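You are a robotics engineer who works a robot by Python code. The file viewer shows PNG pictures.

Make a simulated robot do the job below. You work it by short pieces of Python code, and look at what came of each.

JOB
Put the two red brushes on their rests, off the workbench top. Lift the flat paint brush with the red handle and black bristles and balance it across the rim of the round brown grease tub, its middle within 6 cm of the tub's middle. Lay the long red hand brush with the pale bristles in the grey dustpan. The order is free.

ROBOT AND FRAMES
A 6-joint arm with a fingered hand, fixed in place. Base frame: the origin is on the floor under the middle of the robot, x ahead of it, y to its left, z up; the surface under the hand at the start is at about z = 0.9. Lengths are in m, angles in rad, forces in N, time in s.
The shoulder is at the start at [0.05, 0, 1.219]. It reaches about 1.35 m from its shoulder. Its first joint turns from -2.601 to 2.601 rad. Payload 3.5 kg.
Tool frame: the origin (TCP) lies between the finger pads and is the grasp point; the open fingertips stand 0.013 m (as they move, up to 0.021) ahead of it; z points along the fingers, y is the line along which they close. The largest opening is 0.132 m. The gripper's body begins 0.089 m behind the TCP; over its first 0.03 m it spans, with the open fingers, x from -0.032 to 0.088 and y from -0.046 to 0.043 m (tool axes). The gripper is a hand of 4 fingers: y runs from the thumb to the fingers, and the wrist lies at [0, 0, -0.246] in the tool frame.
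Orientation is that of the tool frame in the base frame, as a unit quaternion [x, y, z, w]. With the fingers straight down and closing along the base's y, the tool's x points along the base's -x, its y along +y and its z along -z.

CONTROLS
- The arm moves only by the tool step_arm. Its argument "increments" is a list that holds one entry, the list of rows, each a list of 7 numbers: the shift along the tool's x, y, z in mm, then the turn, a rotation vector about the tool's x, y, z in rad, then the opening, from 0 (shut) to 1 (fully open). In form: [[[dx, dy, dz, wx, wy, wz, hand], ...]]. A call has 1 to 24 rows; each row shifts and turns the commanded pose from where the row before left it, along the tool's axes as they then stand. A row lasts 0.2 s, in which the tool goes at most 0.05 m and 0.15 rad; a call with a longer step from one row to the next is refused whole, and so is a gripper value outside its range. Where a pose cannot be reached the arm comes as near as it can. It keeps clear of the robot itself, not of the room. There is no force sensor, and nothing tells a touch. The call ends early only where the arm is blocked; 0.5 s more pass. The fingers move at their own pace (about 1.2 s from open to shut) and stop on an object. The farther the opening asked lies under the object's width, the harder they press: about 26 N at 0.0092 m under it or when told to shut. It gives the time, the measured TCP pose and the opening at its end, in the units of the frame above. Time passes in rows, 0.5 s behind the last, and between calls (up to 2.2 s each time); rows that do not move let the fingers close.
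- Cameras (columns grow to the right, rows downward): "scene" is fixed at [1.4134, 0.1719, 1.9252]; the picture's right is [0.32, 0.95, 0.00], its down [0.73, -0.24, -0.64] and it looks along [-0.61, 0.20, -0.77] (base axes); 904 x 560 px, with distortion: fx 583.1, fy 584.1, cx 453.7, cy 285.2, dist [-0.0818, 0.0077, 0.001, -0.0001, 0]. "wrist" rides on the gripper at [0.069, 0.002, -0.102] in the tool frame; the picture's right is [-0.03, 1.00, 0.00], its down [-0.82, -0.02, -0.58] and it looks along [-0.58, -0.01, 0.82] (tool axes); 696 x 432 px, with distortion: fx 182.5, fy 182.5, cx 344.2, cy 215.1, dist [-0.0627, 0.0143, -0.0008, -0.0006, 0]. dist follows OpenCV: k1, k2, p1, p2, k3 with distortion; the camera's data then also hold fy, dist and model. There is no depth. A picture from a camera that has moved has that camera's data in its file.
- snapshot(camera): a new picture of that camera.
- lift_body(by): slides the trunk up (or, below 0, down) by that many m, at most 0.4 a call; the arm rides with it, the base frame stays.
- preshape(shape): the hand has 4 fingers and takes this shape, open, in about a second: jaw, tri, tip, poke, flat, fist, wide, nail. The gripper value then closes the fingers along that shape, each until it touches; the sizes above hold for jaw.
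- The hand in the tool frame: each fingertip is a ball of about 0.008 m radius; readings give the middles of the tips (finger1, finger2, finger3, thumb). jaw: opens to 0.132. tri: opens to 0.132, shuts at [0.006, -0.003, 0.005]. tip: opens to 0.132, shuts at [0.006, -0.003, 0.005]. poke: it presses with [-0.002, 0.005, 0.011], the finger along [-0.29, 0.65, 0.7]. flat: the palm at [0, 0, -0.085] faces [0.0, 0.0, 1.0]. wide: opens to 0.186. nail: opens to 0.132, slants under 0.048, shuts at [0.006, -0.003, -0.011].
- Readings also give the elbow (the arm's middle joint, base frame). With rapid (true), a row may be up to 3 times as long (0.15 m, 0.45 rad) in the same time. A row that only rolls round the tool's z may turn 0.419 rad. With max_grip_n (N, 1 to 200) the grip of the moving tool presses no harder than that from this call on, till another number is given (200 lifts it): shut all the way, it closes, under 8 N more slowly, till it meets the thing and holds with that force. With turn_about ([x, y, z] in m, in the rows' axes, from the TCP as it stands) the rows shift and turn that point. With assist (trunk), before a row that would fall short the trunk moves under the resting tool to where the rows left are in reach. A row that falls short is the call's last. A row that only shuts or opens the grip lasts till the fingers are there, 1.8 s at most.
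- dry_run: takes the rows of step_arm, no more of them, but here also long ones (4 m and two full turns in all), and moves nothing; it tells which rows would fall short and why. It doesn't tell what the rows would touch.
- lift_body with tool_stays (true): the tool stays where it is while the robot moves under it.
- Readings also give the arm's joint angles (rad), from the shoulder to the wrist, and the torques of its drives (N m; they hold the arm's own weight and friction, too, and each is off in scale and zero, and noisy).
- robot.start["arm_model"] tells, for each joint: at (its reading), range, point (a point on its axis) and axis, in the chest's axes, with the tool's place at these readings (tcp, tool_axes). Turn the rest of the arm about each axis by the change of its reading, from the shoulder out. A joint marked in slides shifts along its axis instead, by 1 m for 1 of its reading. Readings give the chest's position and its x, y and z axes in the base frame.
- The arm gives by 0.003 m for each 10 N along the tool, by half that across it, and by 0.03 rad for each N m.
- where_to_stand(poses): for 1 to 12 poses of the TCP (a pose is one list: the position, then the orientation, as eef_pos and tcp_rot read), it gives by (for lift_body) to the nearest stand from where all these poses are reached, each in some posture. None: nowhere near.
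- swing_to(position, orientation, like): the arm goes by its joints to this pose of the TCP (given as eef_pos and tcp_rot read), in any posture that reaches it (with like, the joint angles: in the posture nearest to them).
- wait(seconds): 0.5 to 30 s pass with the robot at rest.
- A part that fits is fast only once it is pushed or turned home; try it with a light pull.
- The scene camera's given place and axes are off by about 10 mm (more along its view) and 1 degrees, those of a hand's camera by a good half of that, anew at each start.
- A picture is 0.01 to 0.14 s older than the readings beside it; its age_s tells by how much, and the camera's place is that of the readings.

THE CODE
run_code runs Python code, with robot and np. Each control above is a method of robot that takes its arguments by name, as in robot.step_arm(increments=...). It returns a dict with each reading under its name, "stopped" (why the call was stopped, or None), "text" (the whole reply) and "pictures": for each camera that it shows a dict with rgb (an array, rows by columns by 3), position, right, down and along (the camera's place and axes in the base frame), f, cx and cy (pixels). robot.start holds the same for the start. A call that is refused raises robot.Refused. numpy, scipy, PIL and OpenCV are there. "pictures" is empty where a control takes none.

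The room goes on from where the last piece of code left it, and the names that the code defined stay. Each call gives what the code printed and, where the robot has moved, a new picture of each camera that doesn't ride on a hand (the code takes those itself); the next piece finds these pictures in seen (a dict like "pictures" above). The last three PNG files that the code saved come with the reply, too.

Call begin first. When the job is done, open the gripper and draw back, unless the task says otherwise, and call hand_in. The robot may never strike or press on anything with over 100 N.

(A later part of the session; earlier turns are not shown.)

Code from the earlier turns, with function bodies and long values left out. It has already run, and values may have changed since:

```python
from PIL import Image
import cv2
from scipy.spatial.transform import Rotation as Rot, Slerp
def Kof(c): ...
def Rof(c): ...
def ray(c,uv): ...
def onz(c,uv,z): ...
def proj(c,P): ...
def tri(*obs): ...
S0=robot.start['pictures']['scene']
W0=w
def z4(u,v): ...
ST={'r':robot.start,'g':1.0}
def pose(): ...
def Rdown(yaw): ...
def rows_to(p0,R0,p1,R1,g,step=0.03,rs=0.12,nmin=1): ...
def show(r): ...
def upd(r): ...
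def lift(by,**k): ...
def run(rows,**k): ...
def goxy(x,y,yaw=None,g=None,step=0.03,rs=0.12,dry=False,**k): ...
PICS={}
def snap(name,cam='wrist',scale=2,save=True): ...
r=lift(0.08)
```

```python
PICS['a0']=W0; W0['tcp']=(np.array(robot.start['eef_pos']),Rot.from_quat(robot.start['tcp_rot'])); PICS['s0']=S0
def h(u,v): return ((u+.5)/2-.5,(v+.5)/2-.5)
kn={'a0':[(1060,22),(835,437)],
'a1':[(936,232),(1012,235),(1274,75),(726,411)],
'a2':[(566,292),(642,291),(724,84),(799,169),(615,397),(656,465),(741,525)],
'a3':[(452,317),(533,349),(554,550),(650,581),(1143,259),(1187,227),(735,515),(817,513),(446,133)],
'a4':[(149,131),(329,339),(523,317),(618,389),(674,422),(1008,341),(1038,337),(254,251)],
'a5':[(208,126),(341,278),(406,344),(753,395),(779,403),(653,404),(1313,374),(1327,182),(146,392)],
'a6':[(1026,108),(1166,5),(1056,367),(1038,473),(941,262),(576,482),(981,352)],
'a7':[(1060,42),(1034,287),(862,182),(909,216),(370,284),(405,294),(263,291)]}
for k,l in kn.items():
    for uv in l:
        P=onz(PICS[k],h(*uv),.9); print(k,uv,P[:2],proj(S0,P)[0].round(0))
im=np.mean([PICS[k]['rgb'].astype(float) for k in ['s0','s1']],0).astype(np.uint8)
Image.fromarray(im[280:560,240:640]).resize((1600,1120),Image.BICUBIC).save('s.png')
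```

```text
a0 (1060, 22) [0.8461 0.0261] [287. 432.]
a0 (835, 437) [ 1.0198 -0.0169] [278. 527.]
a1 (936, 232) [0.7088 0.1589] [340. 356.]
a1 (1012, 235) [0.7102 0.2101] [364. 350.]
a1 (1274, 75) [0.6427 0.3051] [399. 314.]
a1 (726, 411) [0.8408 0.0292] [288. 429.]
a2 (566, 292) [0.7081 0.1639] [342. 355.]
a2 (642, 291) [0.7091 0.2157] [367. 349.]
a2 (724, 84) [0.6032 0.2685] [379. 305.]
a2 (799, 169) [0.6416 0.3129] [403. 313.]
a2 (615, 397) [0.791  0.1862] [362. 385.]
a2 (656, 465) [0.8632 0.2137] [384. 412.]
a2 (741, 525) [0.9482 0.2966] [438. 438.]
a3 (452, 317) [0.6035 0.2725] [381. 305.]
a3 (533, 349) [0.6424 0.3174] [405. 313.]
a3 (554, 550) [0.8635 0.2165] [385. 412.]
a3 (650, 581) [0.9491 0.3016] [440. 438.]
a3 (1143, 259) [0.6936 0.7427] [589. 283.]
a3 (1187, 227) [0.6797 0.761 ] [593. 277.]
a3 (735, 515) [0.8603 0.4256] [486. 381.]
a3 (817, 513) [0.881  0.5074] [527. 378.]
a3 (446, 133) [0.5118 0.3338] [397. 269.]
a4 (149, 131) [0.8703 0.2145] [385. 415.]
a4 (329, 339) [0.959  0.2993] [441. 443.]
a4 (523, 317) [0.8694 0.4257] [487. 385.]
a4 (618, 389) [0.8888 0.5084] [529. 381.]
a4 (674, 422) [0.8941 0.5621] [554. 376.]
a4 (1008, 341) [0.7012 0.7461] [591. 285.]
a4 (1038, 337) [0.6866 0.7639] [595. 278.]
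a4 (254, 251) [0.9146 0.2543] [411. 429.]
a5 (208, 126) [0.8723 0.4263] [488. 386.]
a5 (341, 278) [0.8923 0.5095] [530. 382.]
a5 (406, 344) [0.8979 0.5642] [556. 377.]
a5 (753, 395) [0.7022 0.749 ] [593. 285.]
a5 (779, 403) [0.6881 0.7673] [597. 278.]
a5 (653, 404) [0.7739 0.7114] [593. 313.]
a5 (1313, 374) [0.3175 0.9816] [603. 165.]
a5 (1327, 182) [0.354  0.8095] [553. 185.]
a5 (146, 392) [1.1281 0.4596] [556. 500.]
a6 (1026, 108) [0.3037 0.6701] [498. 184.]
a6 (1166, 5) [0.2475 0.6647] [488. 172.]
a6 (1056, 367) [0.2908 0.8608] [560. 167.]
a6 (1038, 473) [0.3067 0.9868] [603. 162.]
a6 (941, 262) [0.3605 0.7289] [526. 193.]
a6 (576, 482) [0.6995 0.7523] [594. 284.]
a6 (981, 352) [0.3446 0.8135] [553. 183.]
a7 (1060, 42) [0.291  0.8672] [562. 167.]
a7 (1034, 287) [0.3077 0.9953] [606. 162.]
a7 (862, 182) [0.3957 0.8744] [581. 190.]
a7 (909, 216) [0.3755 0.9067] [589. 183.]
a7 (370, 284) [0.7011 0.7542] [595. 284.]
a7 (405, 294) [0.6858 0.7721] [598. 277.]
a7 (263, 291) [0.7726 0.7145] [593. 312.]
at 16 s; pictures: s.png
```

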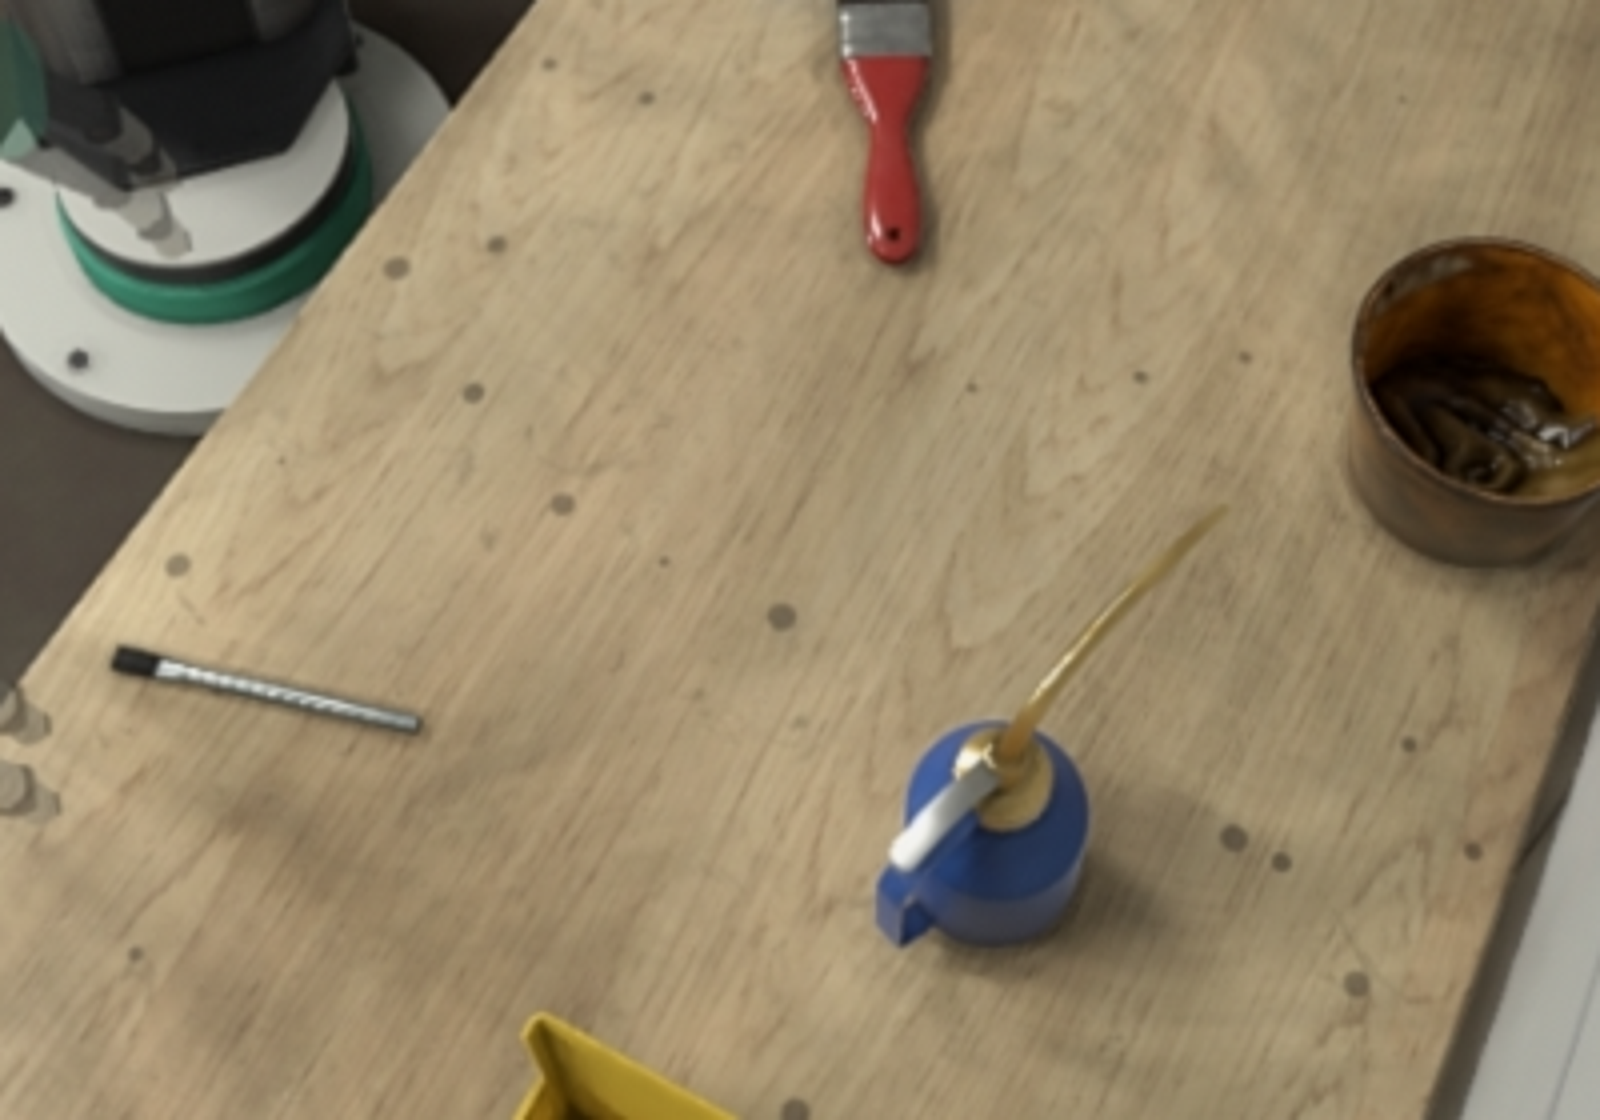

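```python
from scipy.optimize import least_squares
def zb(u,v): return (240+(u+.5)/4-.5,280+(v+.5)/4-.5)
T={
'A':{'s0':zb(178,565),'a0':h(1060,22),'a1':h(726,411)},
'B':{'s0':zb(136,955),'a0':h(835,437)},
'C':{'s0':zb(397,268),'a1':h(936,232),'a2':h(566,292)},
'D':{'s0':zb(497,244),'a1':h(1012,235),'a2':h(642,291)},
'E':{'s0':zb(646,98),'a1':h(1274,75),'a2':h(799,169),'a3':h(533,349)},
'F':{'s0':zb(549,64),'a2':h(724,84),'a3':h(452,317)},
'G':{'s0':zb(473,393),'a2':h(615,397)},
'H':{'s0':zb(562,504),'a2':h(656,465),'a3':h(554,550),'a4':h(149,131)},
'I':{'s0':zb(782,617),'a2':h(741,525),'a3':h(650,581),'a4':h(329,339)},
'J':{'s0':z4(687,585),'a3':h(1143,259),'a4':h(1008,341),'a5':h(753,395),'a6':h(576,482),'a7':h(370,284)},
'K':{'s0':z4(704,560),'a3':h(1187,227),'a4':h(1038,337),'a5':h(779,403),'a7':h(405,294)},
'L':{'s0':zb(971,387),'a3':h(735,515),'a4':h(523,317),'a5':h(208,126)},
'M':{'s0':zb(1140,376),'a3':h(817,513),'a4':h(618,389),'a5':h(341,278)},
'N':{'s0':zb(1245,357),'a4':h(674,422),'a5':h(406,344)},
'O':{'s0':z4(682,699),'a5':h(653,404),'a7':h(263,291)},
'P':{'s0':z4(746,84),'a5':h(1313,374),'a6':h(1038,473),'a7':h(1034,287)},
'Q':{'s0':z4(566,104),'a6':h(1056,367),'a7':h(1060,42)},
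'R':{'s0':z4(309,172),'a6':h(1026,108)},
'S':{'s0':z4(424,209),'a6':h(941,262)},
'U':{'s0':zb(664,562),'a4':h(254,251)},
}
CAL={'w':np.zeros(6),'s':np.zeros(6)}
def corr(c,x=None):
    if x is None: x=CAL['s'] if c['f']>300 else CAL['w']
    R=Rof(c); U,_,Vt=np.linalg.svd(R); R=U@Vt
    R2=R@Rot.from_rotvec(x[3:]).as_matrix()
    d=dict(c); d['position']=np.array(c['position'])+R@x[:3]; d['right'],d['down'],d['along']=R2.T; return d
names=list(T)
P0=np.array([onz(PICS[[k for k in T[n] if k[0]=='a'][0]],T[n][[k for k in T[n] if k[0]=='a'][0]],.9)[:2] for n in names])
def res(x):
    cs={k:corr(PICS[k],x[6:12] if k[0]=='s' else x[:6]) for k in PICS}
    out=[]
    for i,n in enumerate(names):
        P=[x[13+2*i],x[14+2*i],x[12]]
        for k,uv in T[n].items(): out+=list((proj(cs[k],P)[0]-uv)/(0.4 if k[0]=='s' else 0.7))
    out+=list(x[:3]/.005)+list(x[3:6]/.01)+list(x[6:9]/.012)+list(x[9:12]/.017)
    return np.array(out)
sol=least_squares(res,np.r_[np.zeros(12),.9,P0.ravel()],loss='soft_l1')
x=sol.x; print(x[:6],x[6:12],x[12],np.sqrt(np.mean(sol.fun**2)))
print(np.sqrt(np.diag(np.linalg.inv(sol.jac.T@sol.jac)))[:13])
CAL['w']=x[:6];CAL['s']=x[6:12];ZT=x[12]
def C(k): return corr(PICS[k])
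# check with fingertips
for k in ['a3']:
    p,R=PICS[k]['tcp']; ft=p+R.apply(np.array(robot.start['fingertips']))
    print(proj(C(k),ft)*2+.5, proj(PICS[k],ft)*2+.5)
```

```text
[ 0.001   0.0007 -0.0008 -0.0028  0.0079  0.0084] [ 0.015  -0.0046  0.0056 -0.02   -0.0044 -0.0088] 0.8964823274849576 0.5348628003445156
[0.0008 0.0029 0.0039 0.0024 0.0013 0.0013 0.0039 0.0043 0.004  0.0023
 0.0029 0.0017 0.0048]
[[909.1127 359.5655]
 [876.3578 447.4348]
 [493.9186 458.4399]
 [459.83   372.3771]] [[917.7026 363.7755]
 [883.2607 451.9301]
 [498.5534 459.6159]
 [465.5092 373.323 ]]
at 16 s; pictures: none, as the robot has not moved
```

```python
FT=np.array(robot.start['fingertips']); ftuv=[h(905.5,358),h(876,446),h(494.5,457),h(461,370.5)]
def res2(x):
    p,R=PICS['a3']['tcp']
    e=(proj(corr(PICS['a3'],x[:6]),p+R.apply(FT))-np.array(ftuv)).ravel()/1.0
    return np.r_[res(x),e]
sol=least_squares(res2,x,loss='soft_l1'); x=sol.x
print(x[:6],x[6:12],x[12],np.sqrt(np.mean(sol.fun**2)),sol.fun[-8:])
print(np.sqrt(np.diag(np.linalg.inv(sol.jac.T@sol.jac)))[:13])
CAL['w']=x[:6];CAL['s']=x[6:12];ZT=x[12]
def TR(name,**o):
    P,e=tri(*[(C(k),uv) for k,uv in o.items()]); print(name,P,e); return P
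pb_hole=TR('pb hole',s0=z4(174,833),a1=h(1246,331),a3=h(704,464),a4=h(543,178),a6=h(36,173))
f1=TR('ferr handle side L',s0=z4(124,657),a2=h(975,205),a3=h(677,337),a6=h(160,42))
f2=TR('ferr handle side R',s0=z4(208,655),a2=h(1037,225),a3=h(745,338))
f3=TR('ferr br side L',s0=z4(121,605),a2=h(1022,125),a3=h(675,281))
f4=TR('ferr br side R',s0=z4(207,603),a2=h(1094,153),a3=h(749,283))
b1=TR('br L',s0=z4(116,533),a3=h(671,179))
b2=TR('br R',s0=z4(203,531),a3=h(759,180),a6=h(412,103))
hh=TR('hb hole',s0=z4(650,396),a4=h(1282,260),a6=h(643,508),a7=h(370,222))
he=TR('hb end',s0=z4(676,404),a4=h(1240,283),a6=h(645,516),a7=h(394,257))
hj=TR('hb joint top',s0=z4(421,364),a5=h(973,108),a6=h(626,331))
TR('hb head corner',s0=z4(459,407),a5=h(912,180),a6=h(608,366))
TR('hb bristle corner',s0=z4(445,476),a5=h(855,168),a3=h(1020,82),a4=h(1106,50))
d1=TR('dp lip near',a5=h(952,303),a6=h(726,420),a7=h(547,152))
d2=TR('dp lip far',s0=z4(975,528),a4=h(1100,442),a5=h(823,521),a6=h(671,574),a7=h(540,461))
d3=TR('dp back top near',s0=z4(714,137),a5=h(1257,382),a7=h(918,259))
d4=TR('dp back top far',s0=z4(1076,255),a7=h(765,535))
d5=TR('dp back bot far',s0=z4(1050,302),a7=h(755,497),a6=h(828,594))
d6=TR('dp back bot near',s0=z4(710,188),a7=h(876,255))
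TR('dp strip far',s0=z4(988,473),a7=h(587,472),a6=h(705,583))
TR('oil tip',s0=zb(1226,508),a1=h(1298,742))
# tub rim
rim={'s0':[z4(*q) for q in [(635,950),(660,885),(710,848),(770,838),(840,852),(900,900),(938,990),(920,1055),(870,1093),(800,1104),(730,1085),(665,1025)]],
'a4':[h(*q) for q in [(621,592),(640,562),(700,547),(760,557),(789,590),(765,622),(705,637),(645,623)]],
'a6':[h(*q) for q in [(118,570),(160,552),(240,563),(326,615),(290,636),(200,620)]],
'a2':[h(*q) for q in [(1204,575),(1160,558),(1080,580),(1028,625),(1070,638),(1150,617)]]}
def rr(y):
    o=[]
    for k,l in rim.items():
        c=C(k); t=np.linspace(0,2*np.pi,1440); Q=proj(c,np.c_[y[0]+y[3]*np.cos(t),y[1]+y[3]*np.sin(t),np.full_like(t,y[2])])
        for uv in l: o.append(np.min(np.linalg.norm(Q-uv,axis=1)))
    return np.array(o)
so=least_squares(rr,[.975,.637,1.0,.068],diff_step=1e-4); TUB=so.x; print('tub',TUB,so.fun.round(1))
```

```text
[ 0.0011  0.0013 -0.0017 -0.0027  0.0079  0.0083] [ 0.0152 -0.0052  0.0049 -0.0199 -0.0045 -0.0089] 0.8975796600048281 0.5287591704341543 [ 0.7637  0.09   -0.6073 -0.1375  0.0808 -0.1993 -0.0132  0.1811]
[0.0004 0.0005 0.0007 0.002  0.0013 0.001  0.0038 0.0032 0.0017 0.0023
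 0.0028 0.0016 0.0007]
pb hole [0.7784 0.4178 0.9121] [0.0004, 0.001, 0.0011, 0.0006, 0.0003]
ferr handle side L [0.6614 0.4277 0.9102] [0.0019, 0.0027, 0.0012, 0.0015]
ferr handle side R [0.6734 0.4726 0.9103] [0.001, 0.0032, 0.0032]
ferr br side L [0.6241 0.4375 0.9099] [0.001, 0.0021, 0.0019]
ferr br side R [0.6379 0.4837 0.9114] [0.0007, 0.0025, 0.0022]
br L [0.5716 0.4523 0.9097] [0.0003, 0.0003]
br R [0.5842 0.5003 0.9081] [0.0004, 0.0019, 0.002]
hb hole [0.6148 0.7597 0.9706] [0.0016, 0.0025, 0.0005, 0.0023]
hb end [0.6225 0.7729 0.9639] [0.0011, 0.0013, 0.0009, 0.0012]
hb joint top [0.5456 0.6472 0.9612] [0.0007, 0.0009, 0.0003]
hb head corner [0.572  0.6617 0.9493] [0.0011, 0.0011, 0.0007]
hb bristle corner [0.5768 0.6528 0.8961] [0.0033, 0.0017, 0.003, 0.002]
dp lip near [0.5426 0.7695 0.8977] [0.0011, 0.0014, 0.0006]
dp lip far [0.7116 0.9388 0.8968] [0.0015, 0.0014, 0.0012, 0.0019, 0.002]
dp back top near [0.3899 0.9214 0.9416] [0.0009, 0.0005, 0.0006]
dp back top far [0.5621 1.0907 0.9417] [0.0, 0.0]
dp back bot far [0.5602 1.0853 0.9013] [0.0012, 0.003, 0.003]
dp back bot near [0.3974 0.9226 0.9031] [0.0008, 0.0008]
dp strip far [0.6793 0.9678 0.903 ] [0.0013, 0.0004, 0.0017]
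oil tip [1.0472 0.4657 1.0792] [0.0021, 0.0021]
tub [0.9846 0.6473 0.9903 0.071 ] [0.  1.  0.7 0.6 0.1 1.  1.  0.1 0.2 0.5 0.6 0.7 0.3 0.6 0.8 1.1 0.2 0.8
 0.4 0.7 1.  0.4 0.5 0.3 0.3 0.2 1.2 1.5 0.4 1.2 0.2 0.1]
at 16 s; pictures: none, as the robot has not moved
```

```python
goxy(.50,.58,1.01); snap('a8')
for g in [0.7,0.5,0.37,0.25,0.1,0.6]:
    r=upd(robot.step_arm(increments=[[[0,0,0,0,0,0,g]]])); print(g,r['width'],r['fingertips'],r['eef_pos'])
ST['g']=0.6
snap('a9')
c=snap('s9','scene',save=False)
Image.fromarray(c['rgb'][60:280,420:640]).resize((1100,1100),Image.BICUBIC).save('s.png')
```

```text
t 18.6 pos [0.5013, 0.5792, 1.053] rot [-0.487, 0.874, 0.0, 0.0] w 0.1321 J [-0.909, 0.0, 0.106, 0.148, 0.002, -1.569, -1.679] trunk [-0.964, 0.006] stopped None
0.7 0.0926 [[0.0179, 0.0548, 0.0064], [-0.0185, 0.054, 0.0062], [-0.0176, -0.0533, 0.0058], [0.0177, -0.0544, 0.0049]] [0.5012, 0.5796, 1.0529]
0.5 0.0661 [[0.0189, 0.0408, 0.0051], [-0.0183, 0.0407, 0.0048], [-0.0177, -0.0406, 0.0051], [0.0182, -0.0414, 0.0054]] [0.5012, 0.5796, 1.0529]
0.37 0.0483 [[0.0183, 0.0317, 0.0055], [-0.0178, 0.0318, 0.0045], [-0.017, -0.0318, 0.0057], [0.0175, -0.0328, 0.0049]] [0.5012, 0.5796, 1.0529]
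0.25 0.0326 [[0.0188, 0.0237, 0.0042], [-0.0178, 0.0238, 0.0051], [-0.0183, -0.024, 0.0041], [0.0178, -0.0242, 0.0051]] [0.5012, 0.5796, 1.0529]
0.1 0.0128 [[0.0179, 0.0127, 0.005], [-0.0184, 0.0136, 0.0053], [-0.0181, -0.0116, 0.0048], [0.0182, -0.0128, 0.0047]] [0.5012, 0.5795, 1.0529]
0.6 0.078 [[0.0171, 0.0472, 0.0053], [-0.0182, 0.0469, 0.005], [-0.0181, -0.0467, 0.0053], [0.0181, -0.0485, 0.0046]] [0.5012, 0.5796, 1.0529]
at 27 s; pictures: scene, a8.png, a9.png, s.png
```

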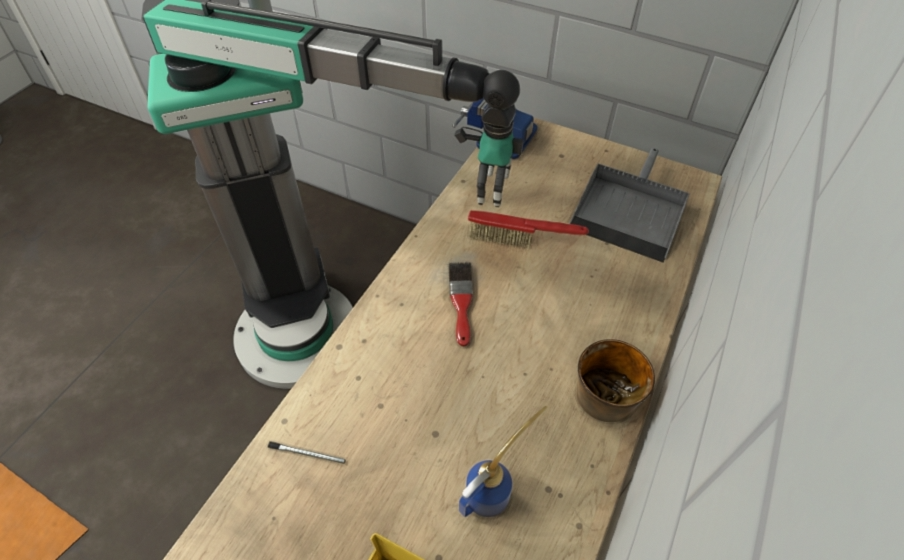

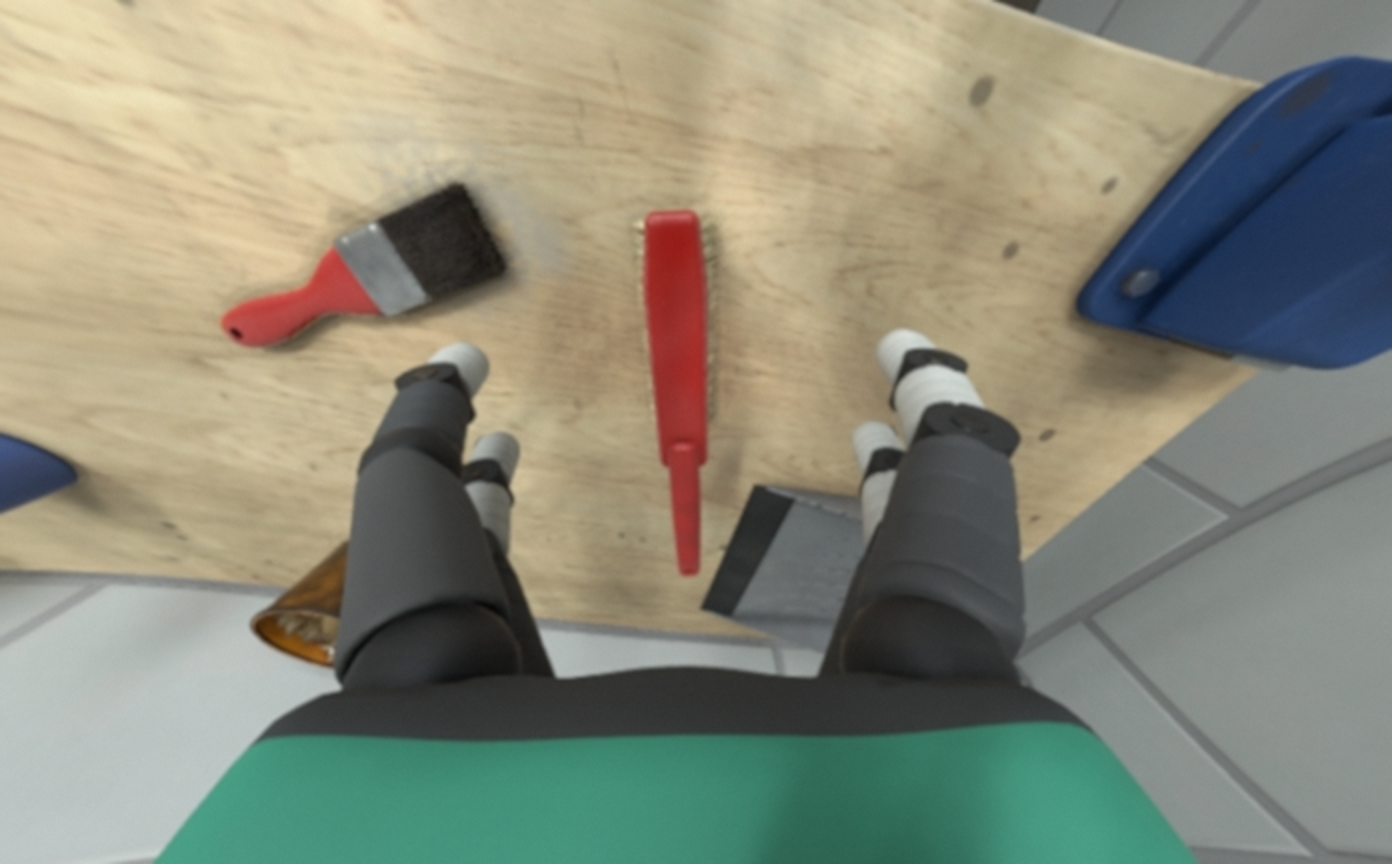

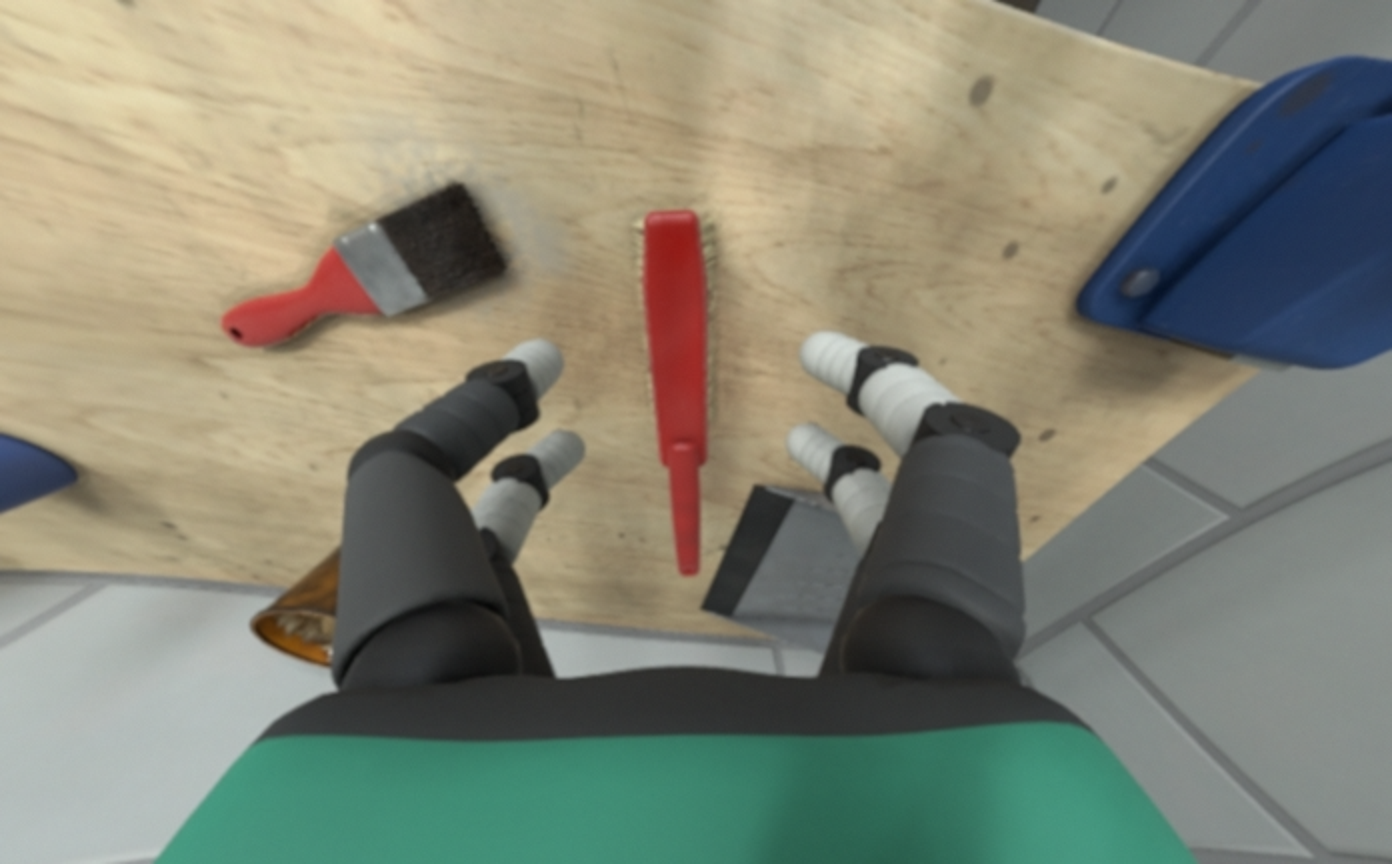

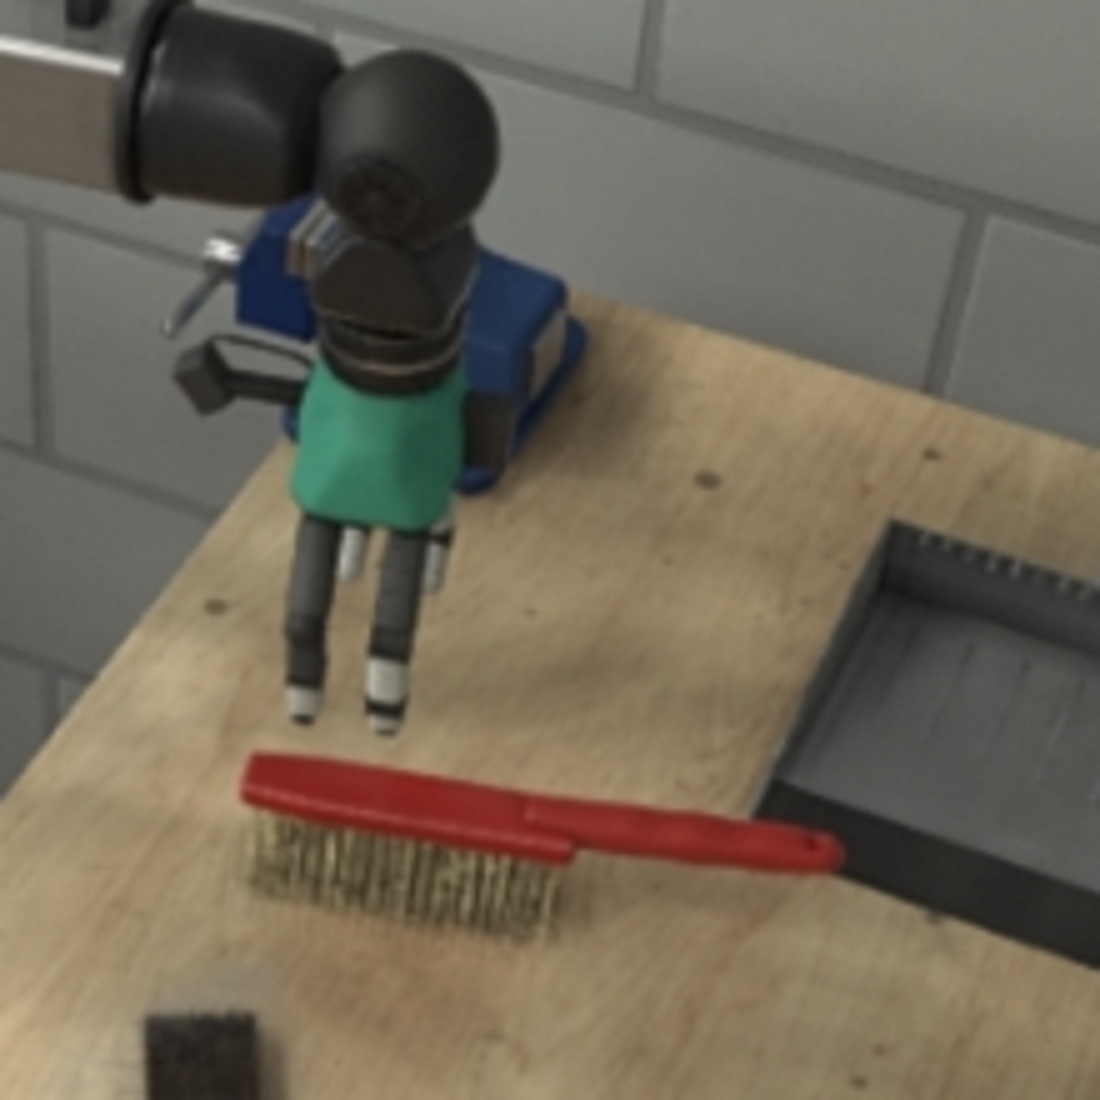

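```python
def z5(u,v): return (420+(u+.5)/5-.5,60+(v+.5)/5-.5)
c1=TR('head end far',s9=z5(255,756),a8=h(695,214))
c2=TR('head end near',s9=z5(244,786),a8=h(648,215))
TR('joint',s0=z4(421,364),a5=h(973,108),a6=h(626,331),a8=h(682,445))
TR('head corner near',s9=z5(574,848),a8=h(663,464),a6=h(608,366),a5=h(916,176))
TR('head corner far',a8=h(706,462),a6=h(659,363))
TR('end',s9=z5(843,855),a8=h(689,574),a7=h(394,257))
for uv in [(645,290),(707,290),(652,380),(707,380),(659,440),(707,440)]: print(uv,onz(C('a8'),h(*uv),.955))
def ortho(k,z,x0,x1,y0,y1,res=0.0004):
    xs=np.arange(x0,x1,res); ys=np.arange(y1,y0,-res); X,Y=np.meshgrid(xs,ys)
    c=C(k); P=np.c_[X.ravel(),Y.ravel(),np.full(X.size,z)]
    Q=(P-c['position'])@Rof(c); a=Q[:,0]/Q[:,2]; b=Q[:,1]/Q[:,2]; k1,k2,p1,p2,k3=c['dist']; r2=a*a+b*b; f=1+k1*r2+k2*r2*r2
    u=c['f']*(a*f+2*p1*a*b+p2*(r2+2*a*a))+c['cx']; v=c['fy']*(b*f+p1*(r2+2*b*b)+2*p2*a*b)+c['cy']
    u[Q[:,2]<=0]=-9
    im=cv2.remap(c['rgb'],u.reshape(X.shape).astype('f4'),v.reshape(X.shape).astype('f4'),cv2.INTER_CUBIC)
    for gx in np.arange(np.ceil(x0/.05)*.05,x1,.05):
        i=int((gx-x0)/res); cv2.line(im,(i,0),(i,im.shape[0]),(0,255,255),1); cv2.putText(im,'%.2f'%gx,(i+2,12),0,.45,(0,0,255),1)
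    for gy in np.arange(np.ceil(y0/.05)*.05,y1,.05):
        j=int((y1-gy)/res); cv2.line(im,(0,j),(im.shape[1],j),(0,255,255),1); cv2.putText(im,'%.2f'%gy,(2,j-2),0,.45,(0,0,255),1)
    return im
Image.fromarray(ortho('a8',.956,.42,.70,.48,.82)).save('o1.png')
Image.fromarray(ortho('a3',.908,.54,.82,.38,.54,.00025)).save('o2.png')
Image.fromarray(PICS['a5']['rgb'][0:130,400:540]).resize((980,910),Image.BICUBIC).save('o3.png')
# wall line
for uv in [(720,175),(600,558),(660,390)]: print(onz(C('s0'),uv,ZT))
for uv in [(530,591),(785,549),(1030,504),(1200,470)]: print(onz(C('a4'),h(*uv),ZT), onz(C('a4'),h(*uv),ZT)[:2]@[.7071,.7071])
for uv in [(540,602),(800,562),(1030,515),(1200,481)]: print(onz(C('a4'),h(*uv),ZT)[:2]@[.7071,.7071])
print(TUB[:2]@[.7071,.7071])
```

```text
head end far [0.4672 0.5398 0.9532] [0.0007, 0.0007]
head end near [0.4865 0.5275 0.9551] [0.0008, 0.0008]
joint [0.5465 0.647  0.9627] [0.0005, 0.001, 0.0015, 0.0014]
head corner near [0.5714 0.6603 0.9547] [0.0006, 0.0013, 0.0012, 0.0006]
head corner far [0.5436 0.6748 0.9564] [0.0012, 0.0012]
end [0.6224 0.7722 0.9654] [0.0001, 0.0016, 0.0017]
(645, 290) [0.509  0.5546 0.955 ]
(707, 290) [0.4812 0.573  0.955 ]
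(652, 380) [0.5383 0.6004 0.955 ]
(707, 380) [0.5099 0.6193 0.955 ]
(659, 440) [0.5621 0.6405 0.955 ]
(707, 440) [0.5344 0.6591 0.955 ]
[0.4853 1.2579 0.8976]
[1.2583 0.498  0.8976]
[1.01   0.7552 0.8976]
[1.2194 0.5319 0.8976] 1.2383751836827097
[0.988  0.7645 0.8976] 1.2392262567379555
[0.7975 0.9624 0.8976] 1.2444008585155353
[0.6751 1.0809 0.8976] 1.2416653250960603
1.2659960442941964
1.2704153934489502
1.264956361813691
1.2610720361000234
1.1539554520244675
at 27 s; pictures: o1.png, o2.png, o3.png
```

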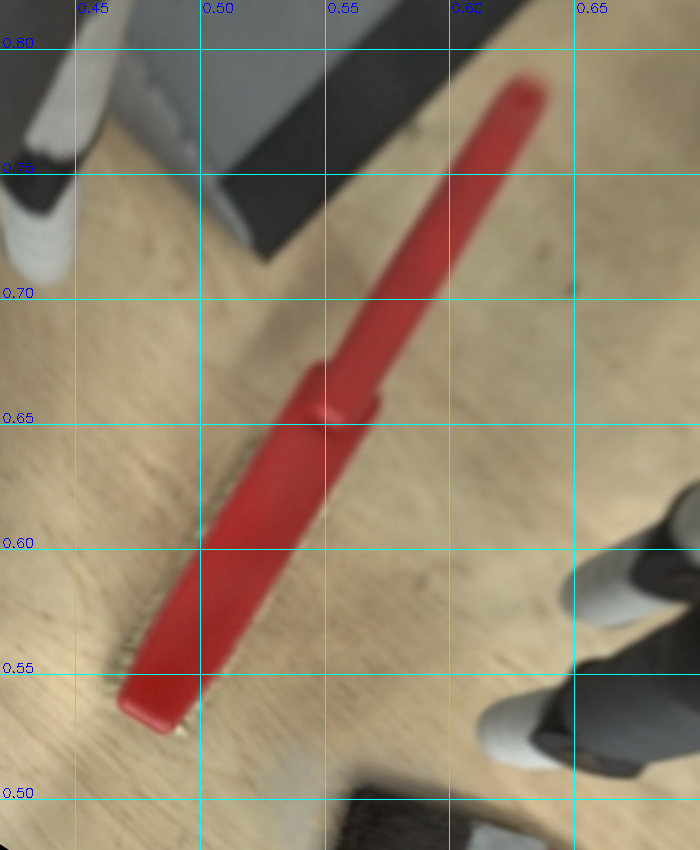

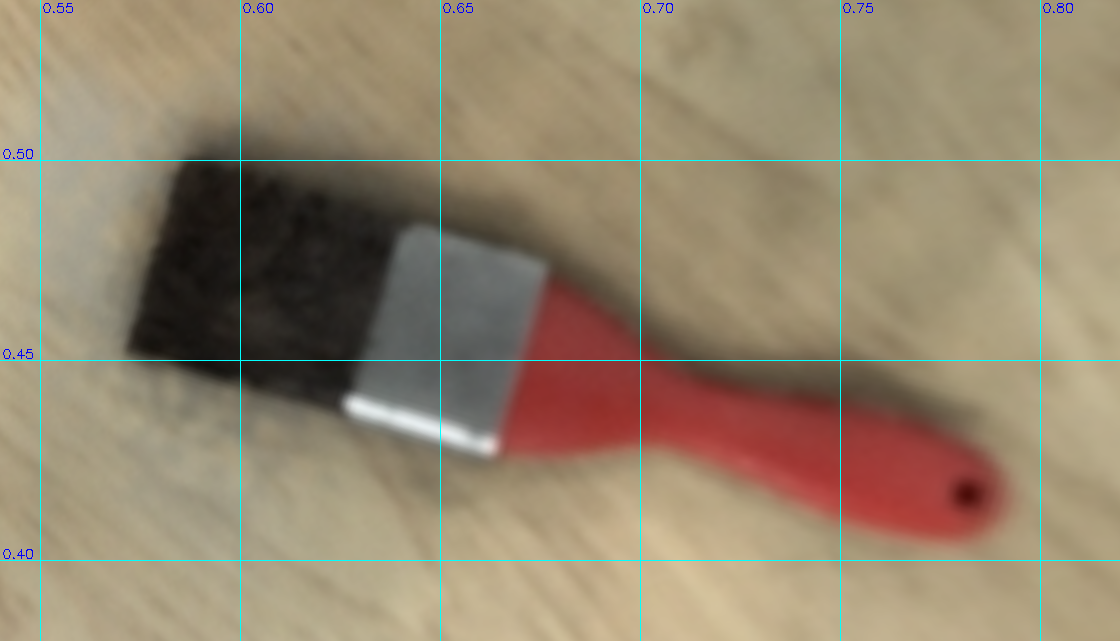

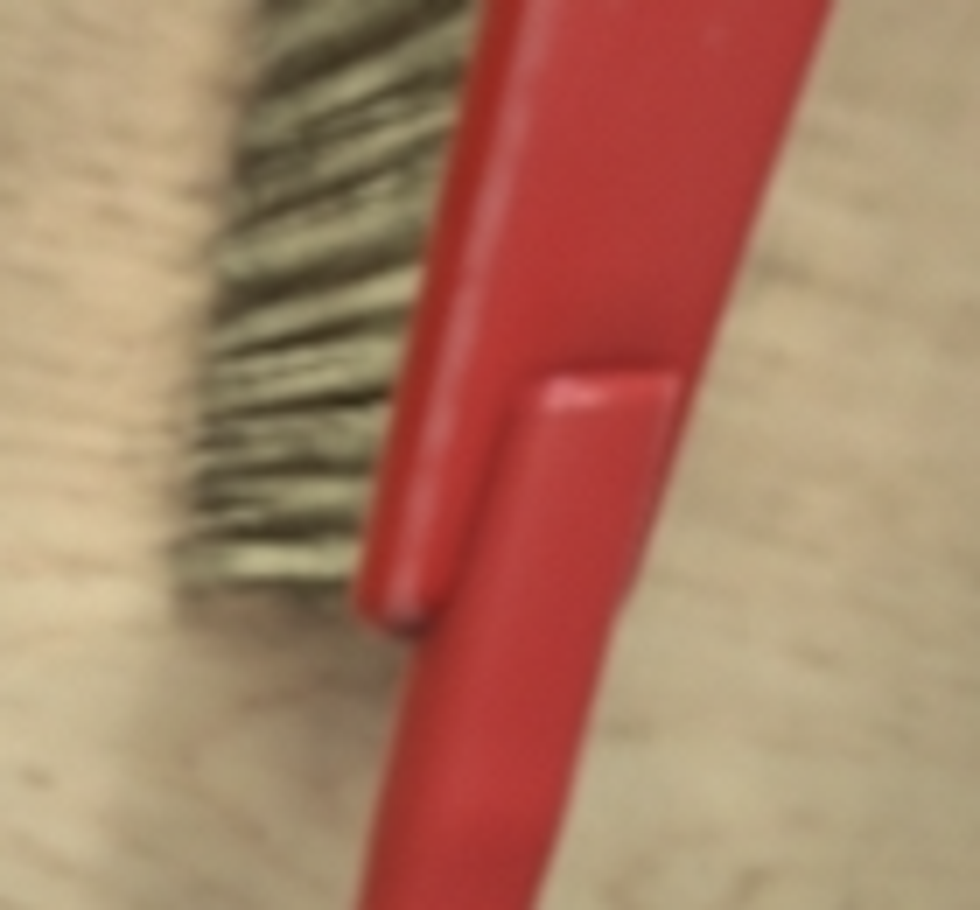

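```python
HB0=np.array([.4768,.5332]); ya=1.023; dv=np.array([np.cos(ya),np.sin(ya)])
G=HB0+0.11*dv; print(G)
ST['g']=0.5
goxy(*G,ya,step=.02)
def toz(z):
    p,R=pose(); return lift(z-p[2])
toz(0.985); snap('b1')
p,R=pose(); print(p[:2]-G)
```

```text
[0.5341 0.6271]
t 28.0 pos [0.5351, 0.6273, 1.0522] rot [-0.487, 0.874, 0.0, 0.0] w 0.0647 J [-0.915, 0.0, 0.134, 0.176, 0.002, -1.571, -1.674] trunk [-0.964, 0.006] stopped None
t 29.4 pos [0.5339, 0.6284, 0.9843] rot [-0.487, 0.874, 0.0, 0.0] w 0.0651 J [-0.915, 0.0, 0.134, 0.176, 0.002, -1.569, -1.674] trunk [-0.897, 0.073] stopped None
[-0.0002  0.0013]
at 29 s; pictures: scene, b1.png
```

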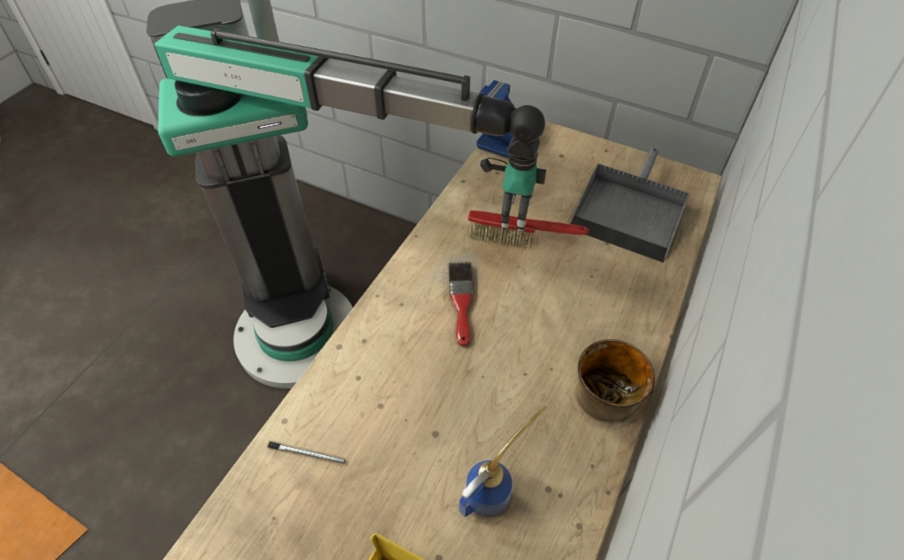

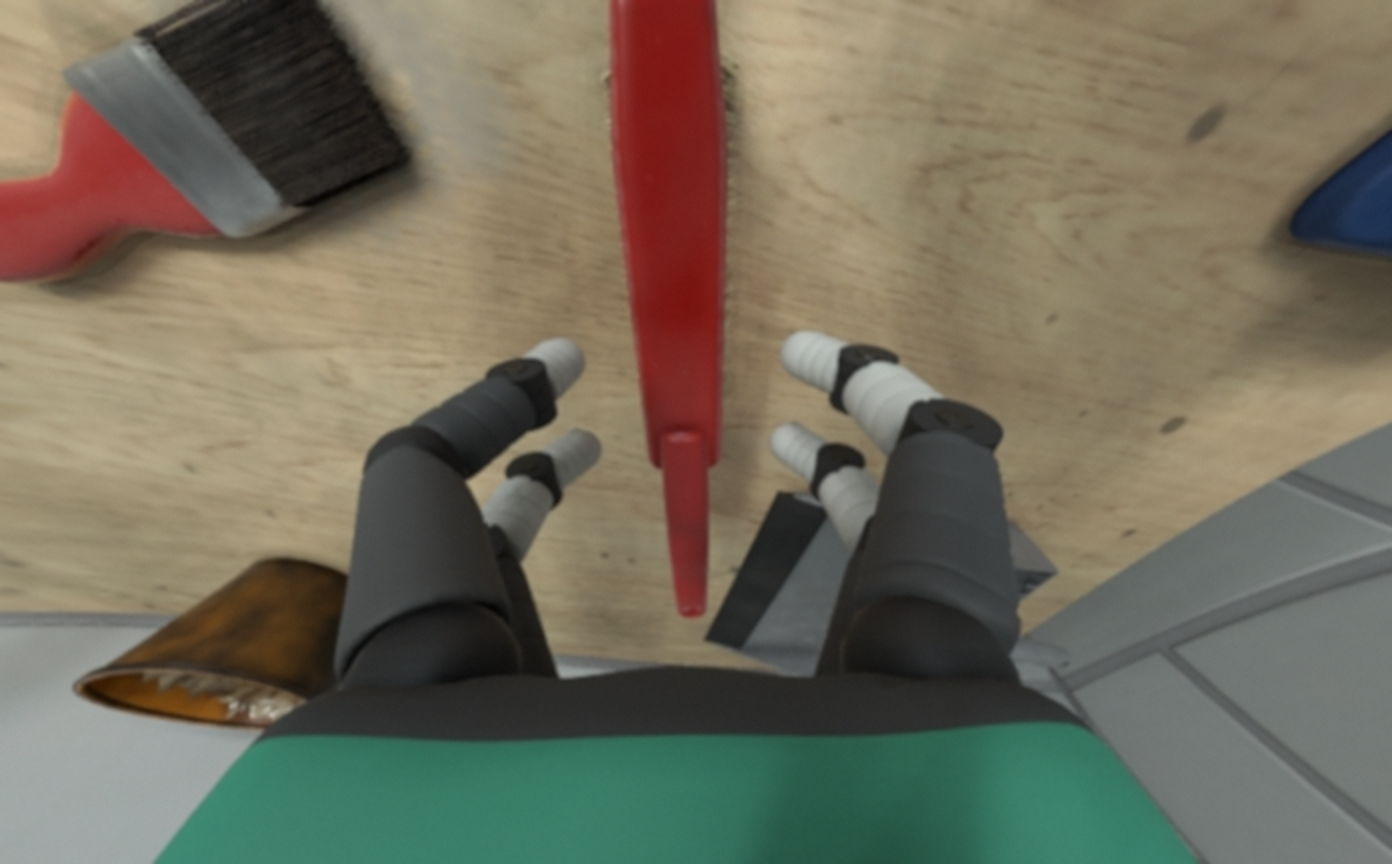

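```python
toz(0.954); snap('b2')
def grip(g,**k):
    ST['g']=g; r=upd(robot.step_arm(increments=[[[0,0,0,0,0,0,g]]],**k)); show(r); print(r['fingertips']); return r
grip(0.0,max_grip_n=15)
snap('b3'); c=snap('s10','scene',save=False)
Image.fromarray(c['rgb'][150:280,440:620]).resize((1080,780),Image.BICUBIC).save('s.png')
```

```text
t 30.4 pos [0.5328, 0.6276, 0.9542] rot [-0.487, 0.874, 0.0, 0.0] w 0.0651 J [-0.915, 0.0, 0.134, 0.176, 0.002, -1.569, -1.674] trunk [-0.866, 0.104] stopped None
t 32.5 pos [0.5329, 0.6277, 0.9541] rot [-0.487, 0.874, 0.0, 0.0] w 0.0307 J [-0.915, 0.0, 0.136, 0.176, 0.002, -1.571, -1.674] trunk [-0.866, 0.104] stopped None
[[0.0183, 0.0229, 0.0057], [-0.0183, 0.0229, 0.0052], [-0.0184, -0.0233, 0.005], [0.0179, -0.0227, 0.0053]]
at 33 s; pictures: scene, b2.png, b3.png, s.png
```

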